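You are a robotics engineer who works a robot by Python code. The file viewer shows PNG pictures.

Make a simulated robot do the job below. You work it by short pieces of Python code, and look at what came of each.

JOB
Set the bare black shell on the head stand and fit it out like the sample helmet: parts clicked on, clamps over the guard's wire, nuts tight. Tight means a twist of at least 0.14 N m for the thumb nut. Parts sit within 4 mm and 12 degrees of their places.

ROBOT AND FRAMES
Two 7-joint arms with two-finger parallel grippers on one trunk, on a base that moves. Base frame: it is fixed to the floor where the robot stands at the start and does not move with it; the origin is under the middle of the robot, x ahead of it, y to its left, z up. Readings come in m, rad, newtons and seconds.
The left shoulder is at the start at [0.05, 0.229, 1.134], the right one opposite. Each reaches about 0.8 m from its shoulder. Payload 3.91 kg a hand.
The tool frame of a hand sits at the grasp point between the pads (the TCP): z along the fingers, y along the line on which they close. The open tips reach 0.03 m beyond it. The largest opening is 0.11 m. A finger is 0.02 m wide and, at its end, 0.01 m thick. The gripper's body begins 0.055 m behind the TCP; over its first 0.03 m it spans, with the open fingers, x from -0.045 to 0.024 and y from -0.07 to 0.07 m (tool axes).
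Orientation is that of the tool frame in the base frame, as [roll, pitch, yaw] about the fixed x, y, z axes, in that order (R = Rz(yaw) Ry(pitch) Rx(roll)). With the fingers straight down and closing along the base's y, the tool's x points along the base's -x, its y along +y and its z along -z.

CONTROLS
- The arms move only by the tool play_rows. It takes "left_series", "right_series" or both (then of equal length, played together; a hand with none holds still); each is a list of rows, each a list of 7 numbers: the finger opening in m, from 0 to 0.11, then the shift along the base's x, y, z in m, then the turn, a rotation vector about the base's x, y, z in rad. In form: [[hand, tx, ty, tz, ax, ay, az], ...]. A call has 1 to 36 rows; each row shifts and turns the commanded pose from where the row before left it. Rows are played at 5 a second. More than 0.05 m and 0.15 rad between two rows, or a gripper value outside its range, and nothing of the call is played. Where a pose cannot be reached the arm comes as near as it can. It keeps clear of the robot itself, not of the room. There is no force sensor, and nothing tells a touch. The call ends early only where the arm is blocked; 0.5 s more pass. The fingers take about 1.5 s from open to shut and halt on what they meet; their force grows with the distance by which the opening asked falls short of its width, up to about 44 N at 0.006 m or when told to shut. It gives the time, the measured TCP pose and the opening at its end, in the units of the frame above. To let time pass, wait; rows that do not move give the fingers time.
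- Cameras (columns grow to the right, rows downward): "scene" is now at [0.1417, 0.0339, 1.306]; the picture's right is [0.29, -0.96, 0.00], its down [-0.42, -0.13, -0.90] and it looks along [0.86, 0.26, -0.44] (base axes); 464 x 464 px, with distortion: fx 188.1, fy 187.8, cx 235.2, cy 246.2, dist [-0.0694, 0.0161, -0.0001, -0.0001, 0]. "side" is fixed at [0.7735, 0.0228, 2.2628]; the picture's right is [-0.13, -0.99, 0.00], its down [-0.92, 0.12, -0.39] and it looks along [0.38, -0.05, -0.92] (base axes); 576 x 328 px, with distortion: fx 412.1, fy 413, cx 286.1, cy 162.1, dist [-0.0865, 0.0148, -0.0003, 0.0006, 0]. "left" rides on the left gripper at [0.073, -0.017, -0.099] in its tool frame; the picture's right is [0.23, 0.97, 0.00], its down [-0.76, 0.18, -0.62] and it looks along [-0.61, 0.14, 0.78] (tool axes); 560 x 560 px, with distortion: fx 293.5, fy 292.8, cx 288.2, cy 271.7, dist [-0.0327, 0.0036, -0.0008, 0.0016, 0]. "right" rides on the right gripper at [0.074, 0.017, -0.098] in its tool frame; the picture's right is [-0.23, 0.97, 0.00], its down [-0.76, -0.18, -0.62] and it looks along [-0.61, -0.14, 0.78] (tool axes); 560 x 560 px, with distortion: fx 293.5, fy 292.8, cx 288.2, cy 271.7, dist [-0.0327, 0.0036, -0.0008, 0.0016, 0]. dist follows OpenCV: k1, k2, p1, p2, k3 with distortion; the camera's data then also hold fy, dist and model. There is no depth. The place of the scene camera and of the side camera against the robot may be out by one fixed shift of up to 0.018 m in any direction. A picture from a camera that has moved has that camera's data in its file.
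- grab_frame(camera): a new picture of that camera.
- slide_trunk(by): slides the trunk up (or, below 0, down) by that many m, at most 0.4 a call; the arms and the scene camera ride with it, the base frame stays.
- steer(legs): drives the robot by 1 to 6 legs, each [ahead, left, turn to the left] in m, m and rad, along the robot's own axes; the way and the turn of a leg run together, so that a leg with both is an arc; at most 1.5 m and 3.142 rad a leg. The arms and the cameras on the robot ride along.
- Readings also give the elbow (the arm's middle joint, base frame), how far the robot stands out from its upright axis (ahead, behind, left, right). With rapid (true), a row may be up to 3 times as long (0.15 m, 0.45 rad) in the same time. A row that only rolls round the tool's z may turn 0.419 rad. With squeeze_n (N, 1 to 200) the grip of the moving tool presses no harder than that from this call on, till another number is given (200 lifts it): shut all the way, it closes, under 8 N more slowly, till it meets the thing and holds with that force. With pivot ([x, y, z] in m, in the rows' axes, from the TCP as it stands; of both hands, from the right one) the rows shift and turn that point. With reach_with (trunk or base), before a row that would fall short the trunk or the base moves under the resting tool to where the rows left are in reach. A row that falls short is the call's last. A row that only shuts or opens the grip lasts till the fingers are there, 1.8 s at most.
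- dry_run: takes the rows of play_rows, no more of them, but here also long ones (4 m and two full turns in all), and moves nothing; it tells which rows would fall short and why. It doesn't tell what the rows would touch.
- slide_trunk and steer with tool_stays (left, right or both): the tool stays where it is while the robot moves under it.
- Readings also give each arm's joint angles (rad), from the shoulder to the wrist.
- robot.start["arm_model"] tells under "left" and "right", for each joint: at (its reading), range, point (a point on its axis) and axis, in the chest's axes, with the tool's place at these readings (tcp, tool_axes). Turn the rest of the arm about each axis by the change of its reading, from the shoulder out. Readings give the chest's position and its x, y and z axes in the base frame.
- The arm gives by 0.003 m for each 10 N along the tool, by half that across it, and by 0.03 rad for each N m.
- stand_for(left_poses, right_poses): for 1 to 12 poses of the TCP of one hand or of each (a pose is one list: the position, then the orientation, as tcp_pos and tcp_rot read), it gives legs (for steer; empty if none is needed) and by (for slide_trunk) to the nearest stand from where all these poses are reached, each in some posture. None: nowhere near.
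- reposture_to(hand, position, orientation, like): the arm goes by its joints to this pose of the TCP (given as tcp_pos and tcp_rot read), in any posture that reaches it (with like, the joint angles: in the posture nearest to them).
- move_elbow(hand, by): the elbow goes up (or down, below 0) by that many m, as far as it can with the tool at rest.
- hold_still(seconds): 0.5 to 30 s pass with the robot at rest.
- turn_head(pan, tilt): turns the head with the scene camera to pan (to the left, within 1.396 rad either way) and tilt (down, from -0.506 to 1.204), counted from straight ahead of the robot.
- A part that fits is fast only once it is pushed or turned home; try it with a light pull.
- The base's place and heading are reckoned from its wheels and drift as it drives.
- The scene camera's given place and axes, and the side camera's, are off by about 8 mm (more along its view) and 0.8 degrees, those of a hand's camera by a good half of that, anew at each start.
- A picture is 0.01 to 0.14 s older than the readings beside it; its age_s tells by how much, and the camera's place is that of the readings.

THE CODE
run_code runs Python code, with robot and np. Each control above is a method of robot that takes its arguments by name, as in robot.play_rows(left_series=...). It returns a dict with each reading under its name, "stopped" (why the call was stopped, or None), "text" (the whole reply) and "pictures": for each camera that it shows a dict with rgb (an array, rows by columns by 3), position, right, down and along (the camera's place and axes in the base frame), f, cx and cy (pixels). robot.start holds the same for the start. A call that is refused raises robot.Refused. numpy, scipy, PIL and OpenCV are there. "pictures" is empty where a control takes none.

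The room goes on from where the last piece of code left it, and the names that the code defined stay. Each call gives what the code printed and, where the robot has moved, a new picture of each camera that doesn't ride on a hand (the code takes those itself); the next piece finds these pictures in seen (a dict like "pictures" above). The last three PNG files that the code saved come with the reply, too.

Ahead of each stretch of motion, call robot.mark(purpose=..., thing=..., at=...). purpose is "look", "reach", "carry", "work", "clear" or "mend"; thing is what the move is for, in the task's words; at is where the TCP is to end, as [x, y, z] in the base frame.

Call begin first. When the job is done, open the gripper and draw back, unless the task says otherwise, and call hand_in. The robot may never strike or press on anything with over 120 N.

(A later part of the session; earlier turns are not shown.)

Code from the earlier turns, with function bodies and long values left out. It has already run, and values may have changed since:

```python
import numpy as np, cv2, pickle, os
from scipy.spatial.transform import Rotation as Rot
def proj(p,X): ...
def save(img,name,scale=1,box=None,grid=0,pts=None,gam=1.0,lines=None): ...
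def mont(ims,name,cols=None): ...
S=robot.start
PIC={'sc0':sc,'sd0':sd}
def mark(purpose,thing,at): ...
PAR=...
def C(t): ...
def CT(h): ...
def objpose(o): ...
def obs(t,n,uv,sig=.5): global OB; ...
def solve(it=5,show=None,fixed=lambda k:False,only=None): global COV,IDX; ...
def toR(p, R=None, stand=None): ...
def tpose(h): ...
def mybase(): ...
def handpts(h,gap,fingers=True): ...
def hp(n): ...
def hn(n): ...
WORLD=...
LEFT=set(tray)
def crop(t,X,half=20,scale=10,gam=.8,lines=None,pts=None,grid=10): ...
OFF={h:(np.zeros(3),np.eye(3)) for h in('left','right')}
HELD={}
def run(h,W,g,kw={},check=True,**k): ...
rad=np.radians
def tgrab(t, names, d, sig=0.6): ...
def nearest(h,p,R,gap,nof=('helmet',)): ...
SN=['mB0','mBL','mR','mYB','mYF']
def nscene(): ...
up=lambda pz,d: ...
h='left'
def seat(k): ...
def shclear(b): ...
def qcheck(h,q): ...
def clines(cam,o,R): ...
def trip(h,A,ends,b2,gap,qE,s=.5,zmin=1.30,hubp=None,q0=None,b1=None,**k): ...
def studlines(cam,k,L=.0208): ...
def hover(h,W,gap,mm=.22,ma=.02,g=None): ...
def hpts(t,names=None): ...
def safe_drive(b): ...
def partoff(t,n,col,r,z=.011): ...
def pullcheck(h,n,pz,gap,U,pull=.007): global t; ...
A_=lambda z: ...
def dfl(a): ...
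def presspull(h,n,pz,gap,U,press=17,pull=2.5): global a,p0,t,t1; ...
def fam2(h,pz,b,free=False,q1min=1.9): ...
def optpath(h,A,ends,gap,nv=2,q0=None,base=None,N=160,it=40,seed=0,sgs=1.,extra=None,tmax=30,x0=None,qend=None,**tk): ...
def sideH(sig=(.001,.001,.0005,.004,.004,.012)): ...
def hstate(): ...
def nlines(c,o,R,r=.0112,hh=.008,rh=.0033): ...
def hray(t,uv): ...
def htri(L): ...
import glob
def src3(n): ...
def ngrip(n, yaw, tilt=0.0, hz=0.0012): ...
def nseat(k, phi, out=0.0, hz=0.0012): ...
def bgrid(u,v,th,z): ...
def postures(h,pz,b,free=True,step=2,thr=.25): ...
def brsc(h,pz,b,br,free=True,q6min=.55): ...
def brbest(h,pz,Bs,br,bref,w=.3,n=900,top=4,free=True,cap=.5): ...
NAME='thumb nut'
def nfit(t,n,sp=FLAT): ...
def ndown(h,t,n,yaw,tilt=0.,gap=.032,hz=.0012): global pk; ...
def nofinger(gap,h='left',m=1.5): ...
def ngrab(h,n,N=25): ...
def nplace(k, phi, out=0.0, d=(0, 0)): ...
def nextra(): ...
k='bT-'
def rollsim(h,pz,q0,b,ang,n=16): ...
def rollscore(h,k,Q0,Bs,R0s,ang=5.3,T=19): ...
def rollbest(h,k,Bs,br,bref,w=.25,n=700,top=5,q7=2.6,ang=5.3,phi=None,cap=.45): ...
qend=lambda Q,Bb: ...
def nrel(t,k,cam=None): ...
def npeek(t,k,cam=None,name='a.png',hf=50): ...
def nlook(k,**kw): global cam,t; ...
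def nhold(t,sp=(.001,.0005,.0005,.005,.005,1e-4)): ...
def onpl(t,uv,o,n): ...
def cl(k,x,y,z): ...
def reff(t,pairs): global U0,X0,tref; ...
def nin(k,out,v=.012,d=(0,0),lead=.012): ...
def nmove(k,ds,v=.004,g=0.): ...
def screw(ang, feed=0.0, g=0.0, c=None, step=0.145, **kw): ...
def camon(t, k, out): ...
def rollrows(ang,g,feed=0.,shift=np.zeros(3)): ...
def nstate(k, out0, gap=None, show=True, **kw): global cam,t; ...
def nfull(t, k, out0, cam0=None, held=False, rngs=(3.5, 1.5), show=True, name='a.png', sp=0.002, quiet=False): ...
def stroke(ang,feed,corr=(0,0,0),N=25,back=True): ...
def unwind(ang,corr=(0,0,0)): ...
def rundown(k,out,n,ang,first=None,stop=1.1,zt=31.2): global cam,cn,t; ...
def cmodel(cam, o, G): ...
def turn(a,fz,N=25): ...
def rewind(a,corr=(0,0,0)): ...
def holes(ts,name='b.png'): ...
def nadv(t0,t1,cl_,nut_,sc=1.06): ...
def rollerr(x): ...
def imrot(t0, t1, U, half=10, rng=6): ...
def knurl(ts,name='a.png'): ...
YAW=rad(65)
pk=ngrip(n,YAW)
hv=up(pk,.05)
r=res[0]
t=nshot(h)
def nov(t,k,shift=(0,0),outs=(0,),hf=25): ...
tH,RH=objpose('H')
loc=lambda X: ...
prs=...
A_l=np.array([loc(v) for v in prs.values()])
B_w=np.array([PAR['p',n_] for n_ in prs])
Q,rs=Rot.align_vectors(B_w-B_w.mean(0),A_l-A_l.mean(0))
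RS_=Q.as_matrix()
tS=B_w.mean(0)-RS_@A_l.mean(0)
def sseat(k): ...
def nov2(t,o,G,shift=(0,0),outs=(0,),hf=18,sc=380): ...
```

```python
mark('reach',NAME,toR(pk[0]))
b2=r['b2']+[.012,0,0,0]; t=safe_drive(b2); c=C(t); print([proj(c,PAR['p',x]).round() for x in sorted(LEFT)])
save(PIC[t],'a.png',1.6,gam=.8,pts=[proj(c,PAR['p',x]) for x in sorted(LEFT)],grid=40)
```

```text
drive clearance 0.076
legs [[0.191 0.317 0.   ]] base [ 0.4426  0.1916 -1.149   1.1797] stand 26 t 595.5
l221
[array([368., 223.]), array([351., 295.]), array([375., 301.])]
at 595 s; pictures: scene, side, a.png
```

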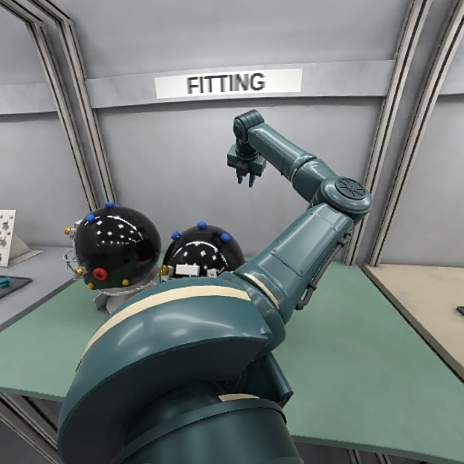

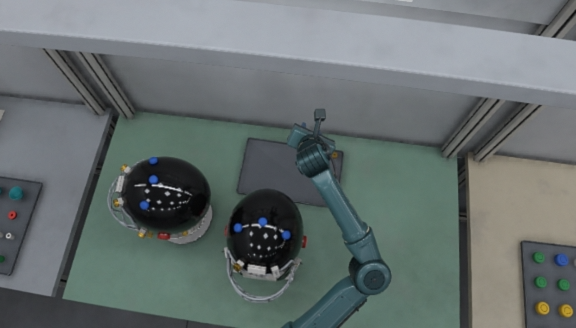

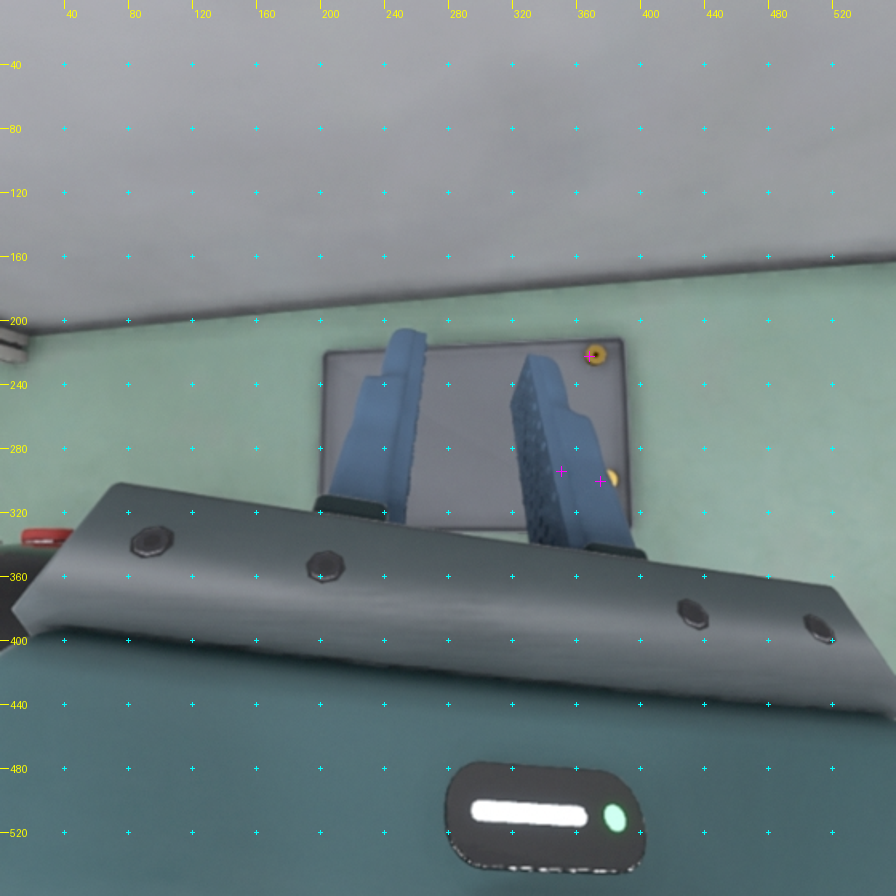

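```python
tgrab(t,['N1'],np.array([4,-2]))
W,q,s=optpath(h,[tpose(h)],[hv,pk],.031,nv=1,it=30,tmax=20,m=1.1)
t=hover(h,W[:-1],.031)
c=C(t); pts=np.array([proj(c,PAR['p',x]) for x in sorted(LEFT)]); print(pts.round(1))
save(PIC[t],'a.png',1.6,gam=.8,pts=pts,grid=40)
```

```text
N1 [ 3.5 -1.5] l221 1 rms 0.02 worst N1 [-0.  0.] | nuis [-0.  0.  0.] [-0. -0.  0.]
base [ 0.4401  0.1939 -1.1445  1.1797] sd [3.3 7.7 8.9]
1.00 m 1.47 arm 1.97 self 5.97 body 3.07 fing 4.32 err 1.50 el 1.63 rows 13 q [1.39 0.56 1.65 0.9  1.7  1.49 0.81]
1 m 0.52 arm 0.110 self 5.97 err 1.5 [ 1.64  0.36  1.21  1.31  1.62  1.49 -0.08] {}
2 m 0.44 arm 0.061 self 6.33 err 1.5 [1.49 0.55 1.57 0.94 1.66 1.57 0.79] {}
left at [1.2166 0.1545 0.9651] meas-cmd mm [ 1.4  1.6 -1.1] deg [-0.21  0.21  0.06] gap 0.0302 q [1.5  0.56 1.58 0.92 1.64 1.56 0.8 ] elb [0.92 0.08 1.16] cz 1.1802
q diff [ 0.01  0.01  0.02 -0.02 -0.02 -0.01  0.01] margin 0.45
l222
[[495.8 211.9]
 [292.5 196.2]
 [287.6 252. ]]
at 599 s; pictures: scene, side, a.png
```

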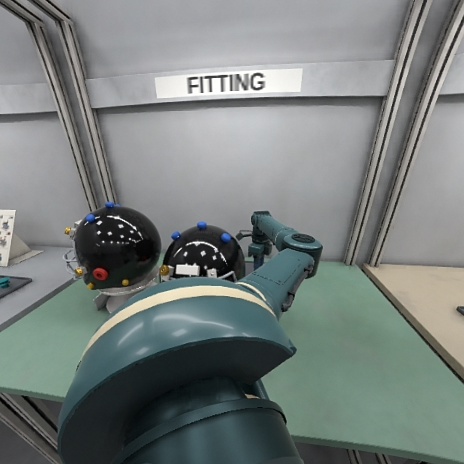

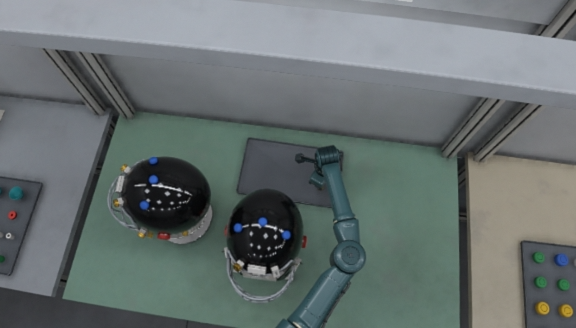

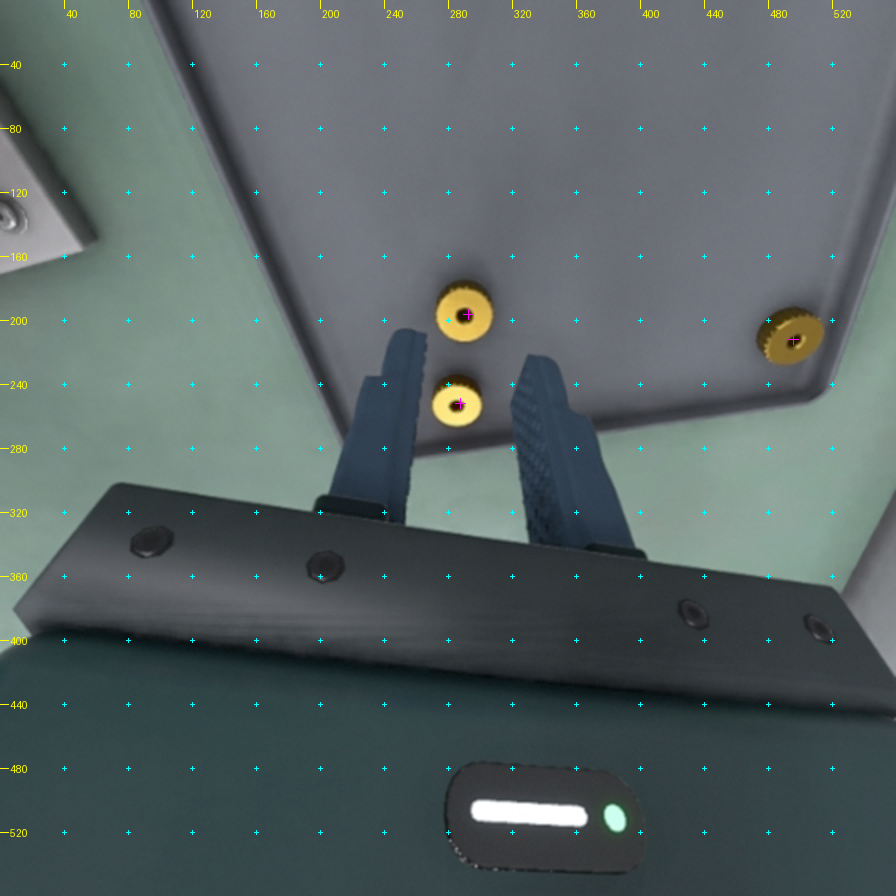

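```python
tgrab(t,['N1','N3','N4'],np.array([-2,-1]))
t=ndown(h,t,'N3',YAW,gap=.031)
```

```text
N1 [-2.2 -2.1] N3 [-2.8 -1.3] N4 [-2.4 -1.2] l222 3 rms 0.12 worst N1 [0.1 0.2] | nuis [ 0.3  0.3 -0.1] [-0.02  0.02  0.02]
base [ 0.4417  0.1949 -1.147   1.1802] sd [1.7 3.8 4.6]
l222 n 48/48 res 0.07 d mm [ 0.04 -0.01  0.02] deg [-0.  0. -0.] sd [0.04 0.09 0.18 0.01 0.01 0.01]
offset cmd-true mm [-1.1 -1.5  1. ] deg [ 0.17 -0.1  -0.08]
left at [1.2134 0.1546 0.9169] meas-cmd mm [ 0.6  2.4 -0.3] deg [-0.34  0.15 -0.12] gap 0.0302 q [1.4  0.56 1.67 0.91 1.68 1.48 0.8 ] elb [0.92 0.08 1.14] cz 1.1802
l223 n 48/48 res 0.12 d mm [-0.4   0.18 -0.05] deg [-0.  0. -0.] sd [0.04 0.15 0.24 0.01 0.01 0.01]
nut in tool [-0.43  0.75 32.16] axis [-0.003  0.    -1.   ]
at 600 s; pictures: scene, side, a.png
```

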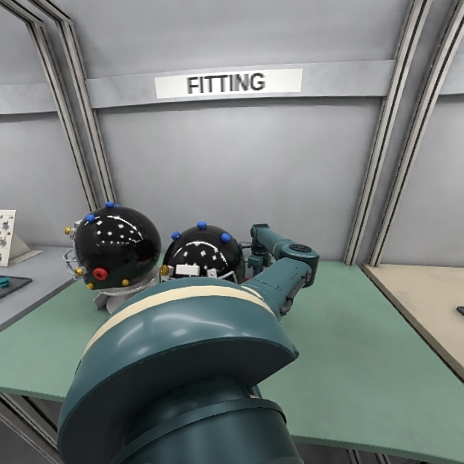

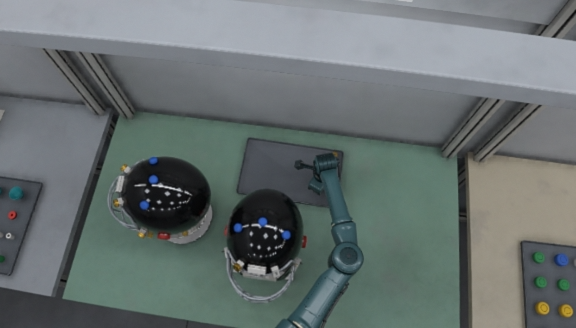

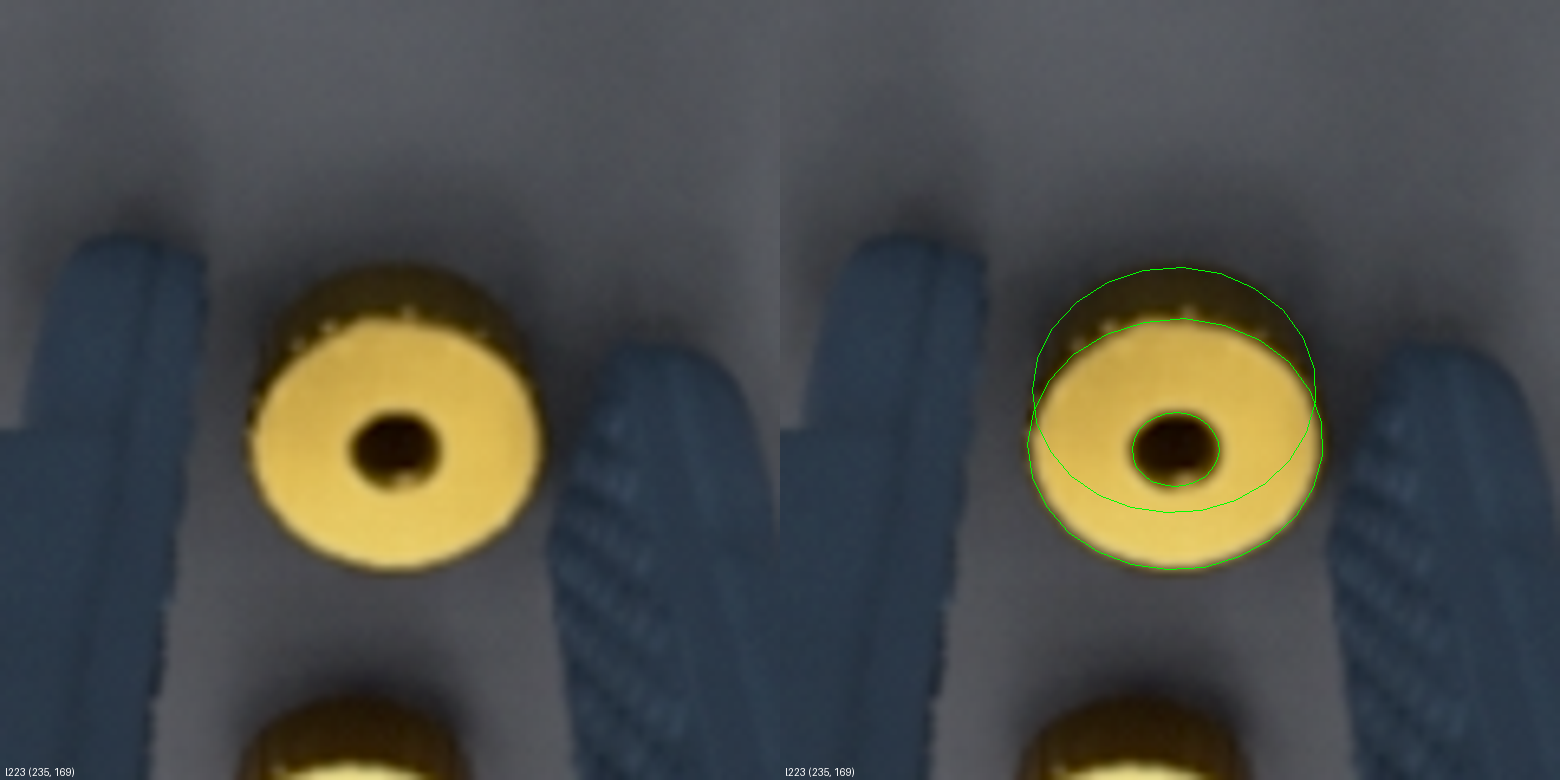

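```python
t=ngrab(h,'N3'); c0=HELD[h][0].copy()
HELD[h]=(np.array([c0[0],0,c0[2]]),np.diag([-1.,1,-1])); OFF[h]=(np.zeros(3),np.eye(3))
k='bS-'
for b in[(0.34,0.45,-0.9,1.18),(0.36,0.42,-0.8,1.18),(0.30,0.42,-0.9,1.18),(0.38,0.5,-0.9,1.18)]:
    print(b,shclear(np.array(b)).round(3)); postures(h,nseat(k,rad(120)),b,step=1,thr=.25)
```

```text
gap 0.021
l224 n 28/48 res 0.14 d mm [-0.05 -0.05  0.16] deg [ 0.1 -0.2 -0. ] sd [0.22 0.09 0.33 0.26 0.25 0.01]
[-0.39 -0.05 32.  ] [ 0.    -0.002 -1.   ]
(0.34, 0.45, -0.9, 1.18) [0.08]
  br 0 0.34 [ 2.63  0.89  2.2   2.07 -1.49 -1.57 -0.43] elbow [0.81 0.63 1.33] clear 0.040
  br 0 0.32 [ 2.49  0.82  2.23  2.07 -1.43 -1.68 -0.42] elbow [0.82 0.6  1.33] clear 0.040
  br 0 0.35 [ 1.61  2.15 -2.1   2.07 -2.52 -0.53  0.09] elbow [0.67 0.84 1.16] clear 0.040
  br 0 0.40 [ 1.42  2.1  -2.01  2.07 -2.32 -0.6  -0.07] elbow [0.68 0.83 1.19] clear 0.040
  br 0 0.40 [ 1.21  2.05 -1.89  2.07 -2.16 -0.69 -0.19] elbow [0.7  0.82 1.22] clear 0.040
  br 0 0.40 [ 0.97  2.03 -1.75  2.07 -2.03 -0.79 -0.27] elbow [0.71 0.81 1.24] clear 0.040
  br 1 0.34 [2.63 0.89 2.2  2.07 1.65 1.57 2.71] elbow [0.81 0.63 1.33] clear 0.040
  br 1 0.32 [2.49 0.82 2.23 2.07 1.71 1.68 2.72] elbow [0.82 0.6  1.33] clear 0.040
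  br 1 0.30 [ 1.92  2.27 -2.21  2.07  0.09  0.45 -2.6 ] elbow [0.64 0.84 1.1 ] clear 0.040
  br 1 0.36 [ 1.77  2.21 -2.16  2.07  0.38  0.47 -2.85] elbow [0.65 0.84 1.13] clear 0.040
  br 1 0.40 [ 1.61  2.15 -2.1   2.07  0.63  0.53 -3.06] elbow [0.67 0.84 1.16] clear 0.040
  br 1 0.40 [ 1.42  2.1  -2.01  2.07  0.82  0.6   3.07] elbow [0.68 0.83 1.19] clear 0.040
  br 1 0.40 [ 1.21  2.05 -1.89  2.07  0.98  0.69  2.95] elbow [0.7  0.82 1.22] clear 0.040
  br 1 0.40 [ 0.97  2.03 -1.75  2.07  1.11  0.79  2.87] elbow [0.71 0.81 1.24] clear 0.040
(0.36, 0.42, -0.8, 1.18) [0.08]
  br 0 0.29 [ 2.57  0.85  2.28  2.09 -1.53 -1.57 -0.45] elbow [0.81 0.63 1.33] clear 0.040
  br 0 0.27 [ 2.45  0.78  2.3   2.09 -1.47 -1.69 -0.44] elbow [0.82 0.6  1.33] clear 0.040
  br 0 0.30 [ 1.61  2.09 -2.11  2.09 -2.57 -0.54  0.12] elbow [0.66 0.84 1.16] clear 0.040
  br 0 0.40 [ 1.4   2.04 -1.99  2.09 -2.36 -0.61 -0.04] elbow [0.68 0.83 1.19] clear 0.040
  br 0 0.40 [ 1.16  2.   -1.84  2.09 -2.2  -0.7  -0.17] elbow [0.69 0.82 1.22] clear 0.040
  br 1 0.29 [2.57 0.85 2.28 2.09 1.61 1.57 2.69] elbow [0.81 0.63 1.33] clear 0.040
  br 1 0.27 [2.45 0.78 2.3  2.09 1.68 1.69 2.7 ] elbow [0.82 0.6  1.33] clear 0.040
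  br 1 0.27 [ 2.08  2.29 -2.28  2.09 -0.24  0.48 -2.32] elbow [0.62 0.83 1.07] clear 0.040
  br 1 0.32 [ 1.94  2.22 -2.25  2.09  0.05  0.47 -2.57] elbow [0.63 0.84 1.1 ] clear 0.040
  br 1 0.38 [ 1.79  2.15 -2.19  2.09  0.33  0.49 -2.81] elbow [0.65 0.84 1.13] clear 0.040
  br 1 0.40 [ 1.61  2.09 -2.11  2.09  0.58  0.54 -3.02] elbow [0.66 0.84 1.16] clear 0.040
  br 1 0.40 [ 1.4   2.04 -1.99  2.09  0.78  0.61  3.1 ] elbow [0.68 0.83 1.19] clear 0.040
  br 1 0.40 [ 1.16  2.   -1.84  2.09  0.94  0.7   2.97] elbow [0.69 0.82 1.22] clear 0.040
(0.3, 0.42, -0.9, 1.18) [0.08]
  br 0 0.33 [ 2.51  0.88  2.19  1.89 -1.46 -1.68 -0.28] elbow [0.78 0.59 1.32] clear 0.040
  br 0 0.39 [ 1.44  2.07 -1.99  1.89 -2.47 -0.7   0.14] elbow [0.65 0.8  1.19] clear 0.040
  br 0 0.40 [ 1.23  2.03 -1.88  1.89 -2.31 -0.77  0.02] elbow [0.66 0.79 1.21] clear 0.040
  br 0 0.40 [ 1.    2.01 -1.75  1.89 -2.17 -0.85 -0.07] elbow [0.68 0.78 1.24] clear 0.040
  br 1 0.33 [2.51 0.88 2.19 1.89 1.68 1.68 2.86] elbow [0.78 0.59 1.32] clear 0.040
  br 1 0.28 [ 2.08  2.29 -2.2   1.89 -0.2   0.59 -2.3 ] elbow [0.6  0.8  1.08] clear 0.040
  br 1 0.34 [ 1.94  2.23 -2.17  1.89  0.03  0.58 -2.49] elbow [0.61 0.81 1.11] clear 0.040
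  br 1 0.39 [ 1.79  2.17 -2.13  1.89  0.27  0.6  -2.69] elbow [0.62 0.81 1.13] clear 0.040
  br 1 0.40 [ 1.63  2.12 -2.07  1.89  0.48  0.64 -2.86] elbow [0.63 0.81 1.16] clear 0.040
  br 1 0.40 [ 1.44  2.07 -1.99  1.89  0.67  0.7  -3.  ] elbow [0.65 0.8  1.19] clear 0.040
  br 1 0.40 [ 1.23  2.03 -1.88  1.89  0.83  0.77 -3.12] elbow [0.66 0.79 1.21] clear 0.040
  br 1 0.40 [ 1.    2.01 -1.75  1.89  0.97  0.85  3.07] elbow [0.68 0.78 1.24] clear 0.040
(0.38, 0.5, -0.9, 1.18) [0.08]
  br 0 0.27 [ 1.79  2.15 -2.25  2.24 -2.33 -0.33 -0.2 ] elbow [0.71 0.89 1.13] clear 0.040
  br 0 0.27 [ 1.61  2.08 -2.15  2.24 -2.09 -0.42 -0.39] elbow [0.72 0.88 1.16] clear 0.040
  br 0 0.27 [ 1.39  2.02 -2.02  2.24 -1.94 -0.53 -0.5 ] elbow [0.74 0.87 1.19] clear 0.040
  br 0 0.27 [ 1.13  1.98 -1.85  2.24 -1.83 -0.65 -0.57] elbow [0.76 0.86 1.22] clear 0.040
  br 1 0.25 [ 1.94  2.23 -2.31  2.24  0.44  0.26 -3.  ] elbow [0.69 0.89 1.1 ] clear 0.040
  br 1 0.27 [ 1.79  2.15 -2.25  2.24  0.81  0.33  2.95] elbow [0.71 0.89 1.13] clear 0.040
  br 1 0.27 [ 1.61  2.08 -2.15  2.24  1.05  0.42  2.75] elbow [0.72 0.88 1.16] clear 0.040
  br 1 0.27 [ 1.39  2.02 -2.02  2.24  1.2   0.53  2.64] elbow [0.74 0.87 1.19] clear 0.040
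  br 1 0.27 [ 1.13  1.98 -1.85  2.24  1.31  0.65  2.57] elbow [0.76 0.86 1.22] clear 0.040
at 601 s; pictures: scene, side, a.png
```

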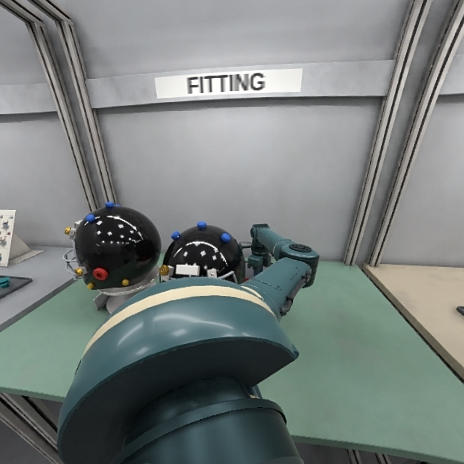

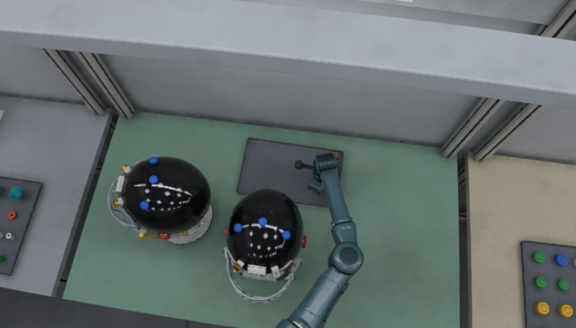

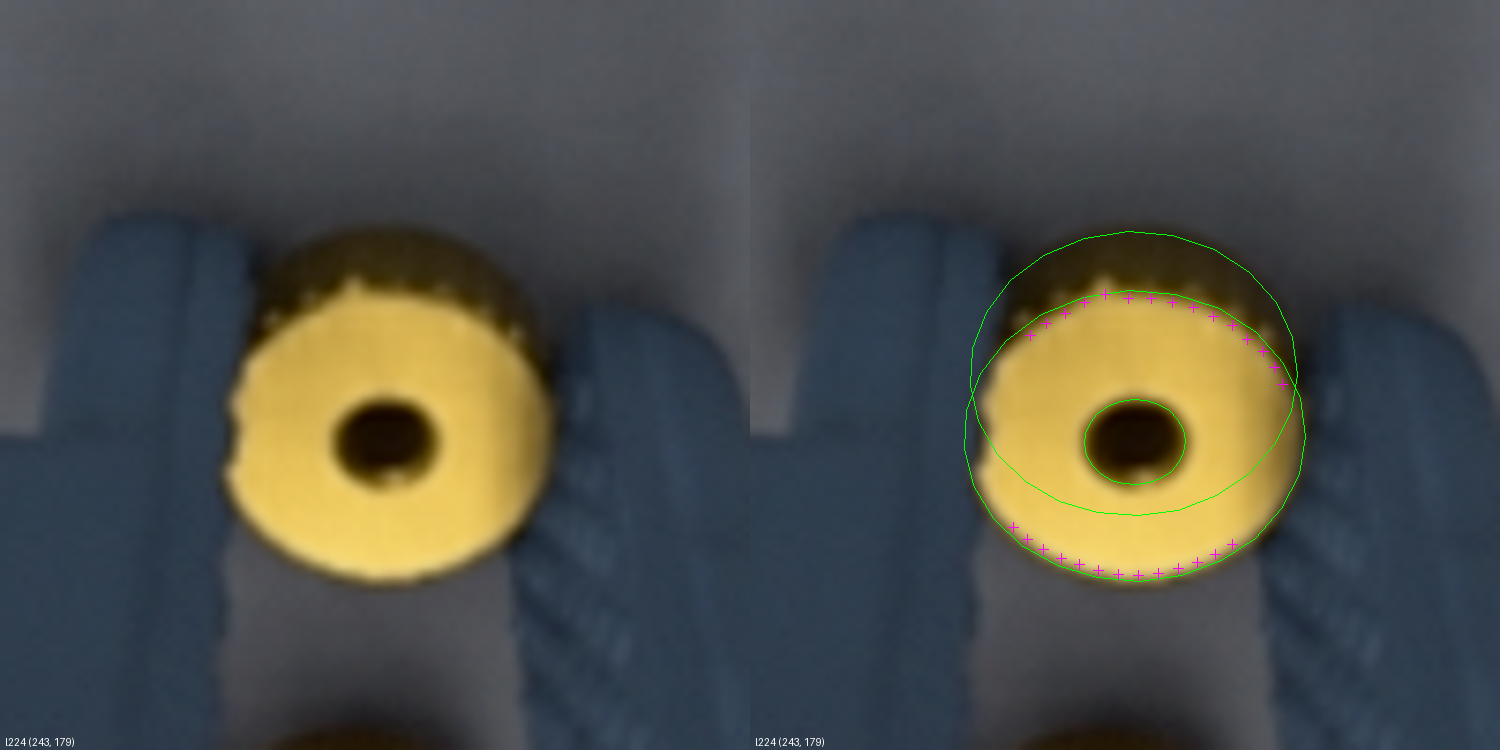

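```python
for out in(.0015,.007,.02,.03,.04):
    print(out,[(ph,nearest(h,*nplace(k,rad(ph),out),.03).get('sample',(99,))[0]) for ph in range(100,330,20)])
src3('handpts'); print(len(handpts(h,.03,False)))
H=handpts(h,.03,False); print(np.round(H[np.argsort(H[:,2])][::max(1,len(H)//40)]*1e3).astype(int).tolist())
import inspect
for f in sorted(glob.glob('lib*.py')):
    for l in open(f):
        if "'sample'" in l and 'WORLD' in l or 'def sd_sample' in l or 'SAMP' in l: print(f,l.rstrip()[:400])
```

```text
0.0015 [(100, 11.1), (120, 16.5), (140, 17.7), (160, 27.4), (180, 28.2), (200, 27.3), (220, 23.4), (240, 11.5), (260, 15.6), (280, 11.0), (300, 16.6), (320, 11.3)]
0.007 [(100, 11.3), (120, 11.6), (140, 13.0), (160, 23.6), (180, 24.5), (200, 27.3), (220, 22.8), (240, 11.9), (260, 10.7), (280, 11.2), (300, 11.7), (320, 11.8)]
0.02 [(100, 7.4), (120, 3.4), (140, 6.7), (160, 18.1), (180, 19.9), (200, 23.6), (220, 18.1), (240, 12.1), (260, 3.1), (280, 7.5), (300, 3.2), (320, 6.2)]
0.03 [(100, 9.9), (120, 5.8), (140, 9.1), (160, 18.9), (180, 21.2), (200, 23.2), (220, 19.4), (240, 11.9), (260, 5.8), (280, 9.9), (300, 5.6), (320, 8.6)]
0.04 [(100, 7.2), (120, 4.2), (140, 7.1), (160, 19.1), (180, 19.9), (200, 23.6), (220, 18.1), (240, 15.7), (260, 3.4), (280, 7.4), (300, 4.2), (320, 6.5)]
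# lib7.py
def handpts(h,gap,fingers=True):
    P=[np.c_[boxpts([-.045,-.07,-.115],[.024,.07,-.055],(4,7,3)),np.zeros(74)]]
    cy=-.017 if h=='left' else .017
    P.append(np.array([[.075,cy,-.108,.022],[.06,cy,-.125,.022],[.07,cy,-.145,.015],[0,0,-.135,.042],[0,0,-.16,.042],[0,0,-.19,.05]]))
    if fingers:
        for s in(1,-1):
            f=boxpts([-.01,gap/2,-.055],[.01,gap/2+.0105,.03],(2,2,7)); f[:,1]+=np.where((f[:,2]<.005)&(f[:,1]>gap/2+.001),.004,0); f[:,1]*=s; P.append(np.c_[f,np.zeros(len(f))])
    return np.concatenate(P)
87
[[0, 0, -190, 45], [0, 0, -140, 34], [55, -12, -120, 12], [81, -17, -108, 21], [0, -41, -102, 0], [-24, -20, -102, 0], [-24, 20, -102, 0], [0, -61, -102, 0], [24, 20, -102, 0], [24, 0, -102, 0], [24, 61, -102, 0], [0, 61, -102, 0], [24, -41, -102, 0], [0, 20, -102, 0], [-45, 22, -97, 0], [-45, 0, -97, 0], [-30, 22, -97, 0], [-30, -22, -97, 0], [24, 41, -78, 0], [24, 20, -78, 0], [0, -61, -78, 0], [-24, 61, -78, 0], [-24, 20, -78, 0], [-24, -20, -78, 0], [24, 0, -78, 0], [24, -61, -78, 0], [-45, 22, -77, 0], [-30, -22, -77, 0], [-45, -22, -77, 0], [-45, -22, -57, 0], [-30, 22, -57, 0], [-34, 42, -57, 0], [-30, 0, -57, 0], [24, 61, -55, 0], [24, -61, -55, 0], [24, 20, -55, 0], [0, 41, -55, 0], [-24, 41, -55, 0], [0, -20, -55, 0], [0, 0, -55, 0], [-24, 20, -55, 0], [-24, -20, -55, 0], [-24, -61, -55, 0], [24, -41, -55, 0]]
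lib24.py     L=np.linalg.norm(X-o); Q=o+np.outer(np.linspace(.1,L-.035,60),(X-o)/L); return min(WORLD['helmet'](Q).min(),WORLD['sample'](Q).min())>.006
at 601 s; pictures: none, as the robot has not moved
```

```python
o,G=seat(k); f=WORLD['sample']
for s in range(80,240,10):
    best=(999,)
    for ph in range(-90,91,3):
        d=G@np.array([-np.cos(rad(ph)),np.sin(rad(ph)),0]); rr=np.arange(30,160,.5); X=o+G[:,2]*(.0113+s*1e-3)+np.outer(rr*1e-3,d); v=f(X); i=np.flatnonzero(v<0)
        if len(i) and rr[i[0]]<best[0]: best=(rr[i[0]],ph)
    print('height over clamp',s,'tool z at out=1.5/7:',round(33.5-s),round(39-s),'radius, phi',best)
X=PAR['p','mR']; d=G.T@(X-o); print('ear ring centre: radial %.1f height %.1f'%(np.hypot(*d[:2])*1e3,d[2]*1e3-11.3),d)
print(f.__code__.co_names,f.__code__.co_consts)
```

```text
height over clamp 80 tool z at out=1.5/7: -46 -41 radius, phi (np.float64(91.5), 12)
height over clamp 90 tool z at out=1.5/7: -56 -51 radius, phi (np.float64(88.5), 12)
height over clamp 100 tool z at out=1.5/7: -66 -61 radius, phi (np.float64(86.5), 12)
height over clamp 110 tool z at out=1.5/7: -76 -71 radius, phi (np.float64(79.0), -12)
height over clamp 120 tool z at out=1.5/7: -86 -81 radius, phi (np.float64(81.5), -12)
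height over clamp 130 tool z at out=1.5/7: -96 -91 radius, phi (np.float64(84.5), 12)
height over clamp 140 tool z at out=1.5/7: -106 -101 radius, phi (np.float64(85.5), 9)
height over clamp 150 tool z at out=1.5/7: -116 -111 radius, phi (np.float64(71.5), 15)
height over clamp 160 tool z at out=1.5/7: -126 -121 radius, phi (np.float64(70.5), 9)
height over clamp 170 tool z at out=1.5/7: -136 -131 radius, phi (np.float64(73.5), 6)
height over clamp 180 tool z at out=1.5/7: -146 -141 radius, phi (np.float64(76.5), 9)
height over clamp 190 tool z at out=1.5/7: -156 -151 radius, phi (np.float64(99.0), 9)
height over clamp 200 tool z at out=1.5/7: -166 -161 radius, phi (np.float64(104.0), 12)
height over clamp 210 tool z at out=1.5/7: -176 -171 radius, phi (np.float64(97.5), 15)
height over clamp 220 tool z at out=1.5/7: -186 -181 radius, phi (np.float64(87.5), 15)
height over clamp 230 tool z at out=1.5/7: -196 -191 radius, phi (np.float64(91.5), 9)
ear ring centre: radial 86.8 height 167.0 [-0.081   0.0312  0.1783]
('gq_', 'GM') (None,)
at 601 s; pictures: none, as the robot has not moved
```

```python
PH=rad(155); b2=np.array([.34,.45,-.92,1.18]); ends=[nplace(k,PH,.045),nplace(k,PH,.007)]
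sc_,qE=brsc(h,ends[0],b2,1,True); print(sc_,qE)
def qend(Q,Bb):
    Q0=Q.copy(); Q0[:,6]+=rad(43); return np.minimum(rollscore(h,k,Q0,Bb,np.tile(nseat(k,rad(112))[1],(len(Q),1,1)),3.6,9)[0]/.27,(2.95-Q0[:,6])/.1)
A=[tpose(h),up(tpose(h),.03)]
res=[]
for s_,sd in[(.5,0),(.65,1)]:
    r=trip(h,A,ends,b2,.021,qE,s=s_,seed=sd,it=50,tmax=55,extra=nextra(),wd=.15,m=1.0,arm=1.3,qend=qend); res.append(r); print(r['s'],r['q'].round(2),r['qe'].round(2))
```

```text
0.1945541175721821 [2.5161 0.8677 2.0484 2.0681 1.6178 1.8126 2.0906]
cem 50 its best 0.292
m 0.33 arm 2.08 self 5.53 body 0.37 fing 2.06 err 1.49 el 1.72 rows 12 q [2.84 0.27 1.46 1.44 0.94 1.91 1.92]
m 0.78 arm 1.62 self 5.37 body 0.86 fing 2.22 err 1.50 el 3.38 rows 11 q [2.64 0.89 2.23 2.07 1.66 1.54 2.09]
[0.33 0.78 1.   1.   1.   1.  ] b2 [ 0.336  0.465 -0.898  1.18 ] drive 0.35 hub [1.046 0.239 1.309] -> [0.911 0.656 1.309]
0.32930003904490857 [2.84 0.27 1.46 1.44 0.94 1.91 1.92] [2.64 0.89 2.23 2.07 1.66 1.54 2.09]
cem 50 its best 0.413
m 0.50 arm 2.26 self 4.54 body 0.85 fing 3.32 err 1.49 el 1.72 rows 16 q [2.69 0.12 1.59 1.51 0.92 1.86 2.37]
m 0.94 arm 1.62 self 4.57 body 1.24 fing 2.07 err 1.49 el 3.58 rows 10 q [2.64 0.89 2.17 2.08 1.6  1.58 2.09]
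[0.5  0.94 1.   1.   1.   1.  ] b2 [ 0.349  0.434 -0.864  1.18 ] drive 0.33 hub [1.033 0.163 1.295] -> [0.926 0.568 1.295]
0.4952489409093386 [2.69 0.12 1.59 1.51 0.92 1.86 2.37] [2.64 0.89 2.17 2.08 1.6  1.58 2.09]
at 601 s; pictures: none, as the robot has not moved
```

```python
res=[]
for s_,sd,zm in[(.2,0,1.33),(.35,1,1.36),(.85,2,1.33)]:
    r=trip(h,A,ends,b2,.021,qE,s=s_,seed=sd,zmin=zm,it=60,tmax=45,extra=nextra(),wd=.15,m=1.0,arm=1.3,qend=qend,sgs=1.2); res.append(r); print(r['s'],r['q'].round(2),r['qe'].round(2))
```

```text
cem 60 its best 0.670
m 1.03 arm 1.59 self 3.72 body 1.04 fing 3.45 err 1.48 el 1.72 rows 15 q [ 2.03 -0.09  1.22  2.16  2.42  1.04  0.65]
m 0.93 arm 1.62 self 2.82 body 0.93 fing 1.28 err 1.50 el 4.49 rows 23 q [2.69 0.91 2.08 2.06 1.58 1.62 2.11]
[1.   0.93 1.   1.   1.   0.94] b2 [ 0.344  0.429 -0.905  1.18 ] drive 0.31 hub [1.137 0.229 1.331] -> [1.01  0.629 1.331]
0.9279960486807156 [ 2.03 -0.09  1.22  2.16  2.42  1.04  0.65] [2.69 0.91 2.08 2.06 1.58 1.62 2.11]
cem 60 its best 0.318
m 0.36 arm 2.26 self 5.26 body 0.42 fing 3.10 err 1.49 el 1.72 rows 13 q [2.83 0.25 1.5  1.43 0.99 1.9  1.96]
m 0.94 arm 1.62 self 4.67 body 1.26 fing 2.22 err 1.49 el 3.40 rows 12 q [2.59 0.87 2.23 2.08 1.54 1.59 2.09]
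[0.36 0.94 1.   1.   1.   1.  ] b2 [ 0.369  0.394 -0.761  1.18 ] drive 0.31 hub [1.051 0.214 1.32 ] -> [0.926 0.641 1.32 ]
0.3590955188350827 [2.83 0.25 1.5  1.43 0.99 1.9  1.96] [2.59 0.87 2.23 2.08 1.54 1.59 2.09]
cem 60 its best 0.373
m 0.45 arm 2.26 self 3.85 body 0.73 fing 3.65 err 1.49 el 1.72 rows 19 q [2.74 0.   1.75 1.6  0.96 1.87 2.64]
m 0.96 arm 1.43 self 4.12 body 1.27 fing 1.01 err 1.49 el 3.76 rows 9 q [2.63 0.88 2.19 2.1  1.57 1.58 2.07]
[0.45 0.96 1.   1.   1.   1.  ] b2 [ 0.362  0.418 -0.819  1.18 ] drive 0.32 hub [0.99  0.1   1.306] -> [0.912 0.505 1.306]
0.45167217733994125 [2.74 0.   1.75 1.6  0.96 1.87 2.64] [2.63 0.88 2.19 2.1  1.57 1.58 2.07]
at 601 s; pictures: none, as the robot has not moved
```

```python
res=res[:1]
for s_,sd,zm in[(.1,3,1.32),(.2,4,1.31)]:
    r=trip(h,A,ends,b2,.021,qE,s=s_,seed=sd,zmin=zm,it=80,tmax=65,extra=nextra(),wd=.15,m=1.0,arm=1.3,qend=qend,sgs=1.2); res.append(r); print(r['s'],r['q'].round(2),r['qe'].round(2))
```

```text
cem 80 its best 0.271
m 0.32 arm 2.26 self 5.35 body 0.56 fing 1.49 err 1.49 el 1.72 rows 10 q [2.87 0.24 1.5  1.42 0.95 1.91 1.3 ]
m 0.73 arm 1.62 self 4.48 body 1.43 fing 2.22 err 1.50 el 3.43 rows 16 q [2.62 0.88 2.18 2.09 1.57 1.6  2.08]
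[0.32 0.73 1.   1.   1.   1.  ] b2 [ 0.36   0.417 -0.825  1.18 ] drive 0.32 hub [1.043 0.223 1.327] -> [0.922 0.634 1.327]
0.32153417148704566 [2.87 0.24 1.5  1.42 0.95 1.91 1.3 ] [2.62 0.88 2.18 2.09 1.57 1.6  2.08]
cem 80 its best 0.334
m 0.40 arm 2.26 self 5.21 body 0.77 fing 2.51 err 1.49 el 1.72 rows 11 q [2.85 0.26 1.61 1.48 0.96 1.89 1.35]
m 0.86 arm 1.62 self 4.96 body 1.17 fing 2.22 err 1.49 el 3.44 rows 16 q [2.58 0.86 2.23 2.07 1.58 1.6  2.09]
[0.4  0.86 1.   1.   1.   1.  ] b2 [ 0.359  0.412 -0.795  1.18 ] drive 0.32 hub [1.043 0.19  1.301] -> [0.925 0.614 1.301]
0.39573839242066366 [2.85 0.26 1.61 1.48 0.96 1.89 1.35] [2.58 0.86 2.23 2.07 1.58 1.6  2.09]
at 601 s; pictures: none, as the robot has not moved
```

```python
r=res[0]; mark('carry',NAME,toR(ends[1][0]))
run(h,r['W1'],0.); qcheck(h,r['q']); print('gap',S[h+'_finger_gap'])
t=safe_drive(r['b2']); ts=nscene()
mont([save(PIC[t],None,1.4,gam=.7,pts=hpts(t)),save(PIC[ts],None,1.7,gam=.7)],'a.png')
```

```text
left at [1.1257 0.2177 1.3304] meas-cmd mm [-0.5  2.2 -0.4] deg [ 0.17 -0.15 -0.15] gap 0.021 q [ 1.97 -0.06  1.2   2.16  2.44  1.09  0.69] elb [ 0.77 -0.02  1.31] cz 1.184
q diff [-0.06  0.03 -0.03  0.    0.03  0.05  0.04] margin 0.34
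gap 0.021
drive clearance 0.052
legs [[-0.252  0.038  0.234]] base [ 0.3391  0.4385 -0.9249  1.1849] stand 27 t 607.2
l225
at 607 s; pictures: scene, side, a.png
```

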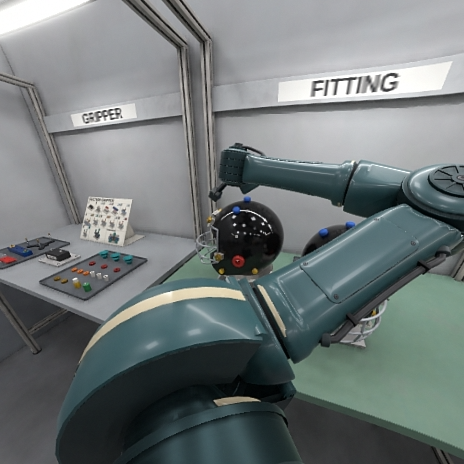

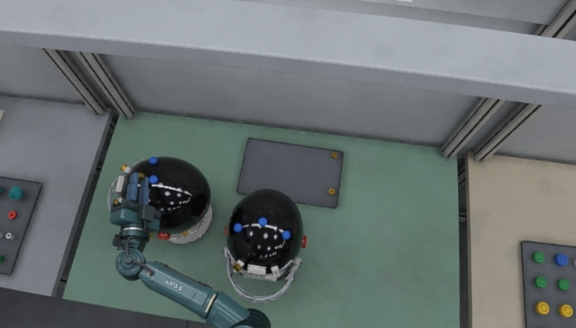

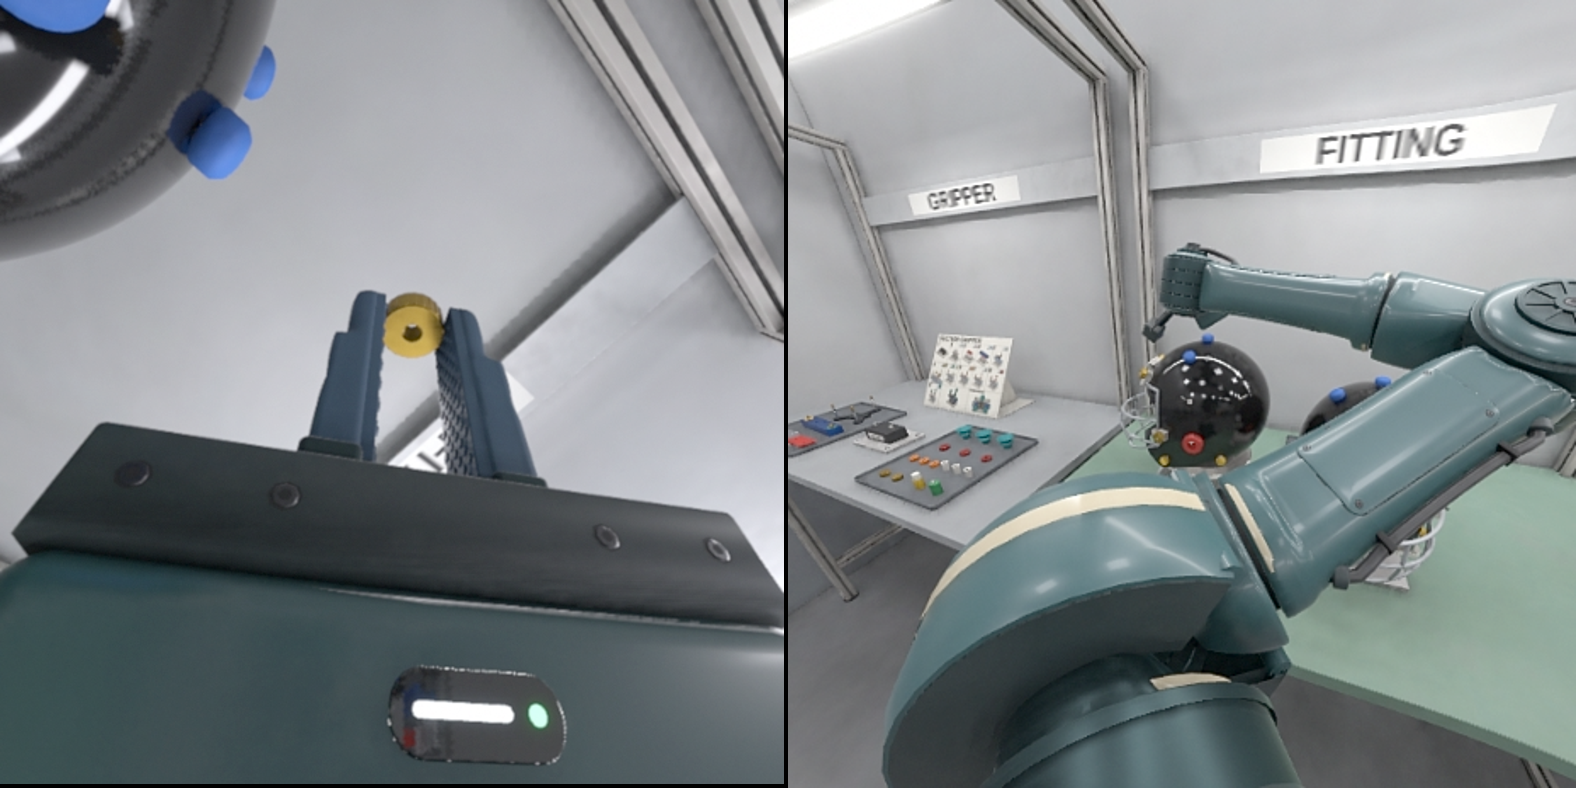

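```python
print(SN if 'SN' in globals() else None)
for x in(t,ts):
    c=C(x); print(x,[(n_,proj(c,PAR['p',n_]).round(1).tolist()) for n_ in('mB0','mBL','mR','mYB','mYF')])
c=C(t); cs=C(ts)
mont([crop(t,proj(c,PAR['p','mB0']),45,5.5,.8,pts=[proj(c,PAR['p','mB0'])]),crop(ts,proj(cs,PAR['p','mR'])+[0,-25],50,5,.8,pts=[proj(cs,PAR['p',n_]) for n_ in('mB0','mBL','mR','mYB','mYF')]),crop(ts,proj(cs,hp('v0')),50,5,.8,pts=hpts(ts))],'a.png')
```

```text
['mB0', 'mBL', 'mR', 'mYB', 'mYF']
l225 [('mB0', [149.2, 101.4]), ('mBL', [17.0, -34.2]), ('mR', [103506.7, 70138.0]), ('mYB', [1688737533207.3, 866820172791.3]), ('mYF', [3440.9, 3736.6])]
sc47 [('mB0', [247.6, 199.4]), ('mBL', [236.7, 210.0]), ('mR', [238.6, 260.4]), ('mYB', [255.3, 270.9]), ('mYF', [222.2, 270.6])]
at 607 s; pictures: a.png
```

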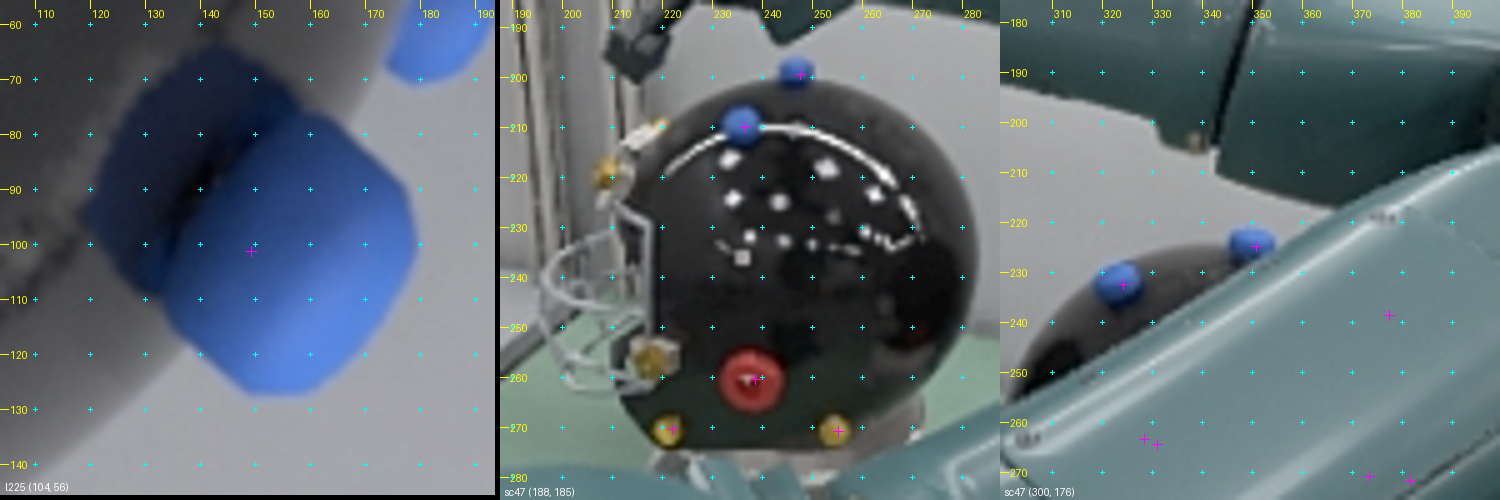

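```python
obs(t,'mB0',(156,102),2.)
for n_,u in zip(SN,[(246.8,199),(236,209.5),(237.8,260.4),(254.4,270.8),(221.3,270.5)]): obs(ts,n_,u,.4)
solve(3,show=(t,ts)); hstate()
ends=[nplace(k,PH,.045),nplace(k,PH,.007)]
def qe2(Q): return qend(Q,np.tile(mybase(),(len(Q),1)))
cands=[]
for sd,nv in[(0,2),(1,2),(2,3)]:
    cands.append(optpath(h,[tpose(h)],ends,.021,nv=nv,it=70,tmax=35,seed=sd,extra=nextra(),m=1.0,arm=1.3,qend=qe2,sgs=1.3))
```

```text
l225 1 rms 1.44 worst mB0 [-1.1 -1. ] | nuis [-0.4 -0.4 -0.4] [ 0.02 -0.02 -0.  ]
sc47 5 rms 0.16 worst mBL [-0.1  0.3] | nuis [0.2 0.1 0.2] [-0.01  0.03 -0.01]
H [0.9959 0.3248 1.0746] [ 0.02  0.19 -0.23] base [ 0.3391  0.4367 -0.9254  1.1849]
0.94 m 0.94 arm 1.62 self 3.03 body 1.12 fing 1.25 err 1.49 el 4.41 rows 23 q [2.68 0.93 2.07 2.04 1.59 1.62 2.1 ]
0.94 m 0.94 arm 1.62 self 2.93 body 1.09 fing 1.57 err 1.49 el 4.46 rows 23 q [2.68 0.93 2.07 2.04 1.59 1.62 2.1 ]
0.94 m 0.94 arm 1.62 self 3.07 body 1.09 fing 1.23 err 1.49 el 4.46 rows 23 q [2.68 0.93 2.07 2.04 1.59 1.62 2.1 ]
at 607 s; pictures: none, as the robot has not moved
```

```python
W,q,s=cands[1]
t=hover(h,W[:-1],.021,g=0.,mm=.15)
c=C(t); o,G=seat(k)
mont([crop(t,(290,190),100,3.9,.8,grid=20),crop(t,(290,190),100,3.9,.8,lines=clines(c,o,G)[:2]+studlines(c,k)[:1]+nlines(CT(h),*HELD[h]),grid=0)],'a.png')
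save(PIC[t],'b.png',2,gam=.7,grid=40,pts=hpts(t))
```

```text
1 m 0.22 arm 0.138 self 2.98 err 1.5 [ 2.38 -0.13  1.28  2.04  1.51  1.35  1.82] {}
2 m 0.30 arm 0.138 self 3.30 err 1.5 [2.6  0.26 1.5  2.22 1.47 1.64 1.91] {'sample': (36.2, [-10, 21, 30])}
3 m 0.26 arm 0.052 self 5.69 err 1.5 [2.65 0.94 1.96 2.04 1.54 1.74 2.1 ] {'sample': (15.0, [-45, -22, -77])}
left at [0.9046 0.5005 1.037 ] meas-cmd mm [ 0.6  0.2 -1. ] deg [0.01 0.23 0.2 ] gap 0.021 q [2.62 0.93 1.99 2.03 1.56 1.76 2.1 ] elb [0.82 0.61 1.33] cz 1.1856
q diff [-0.04 -0.01  0.03 -0.    0.02  0.01  0.01] margin 0.25
l226
at 613 s; pictures: scene, side, a.png, b.png
```

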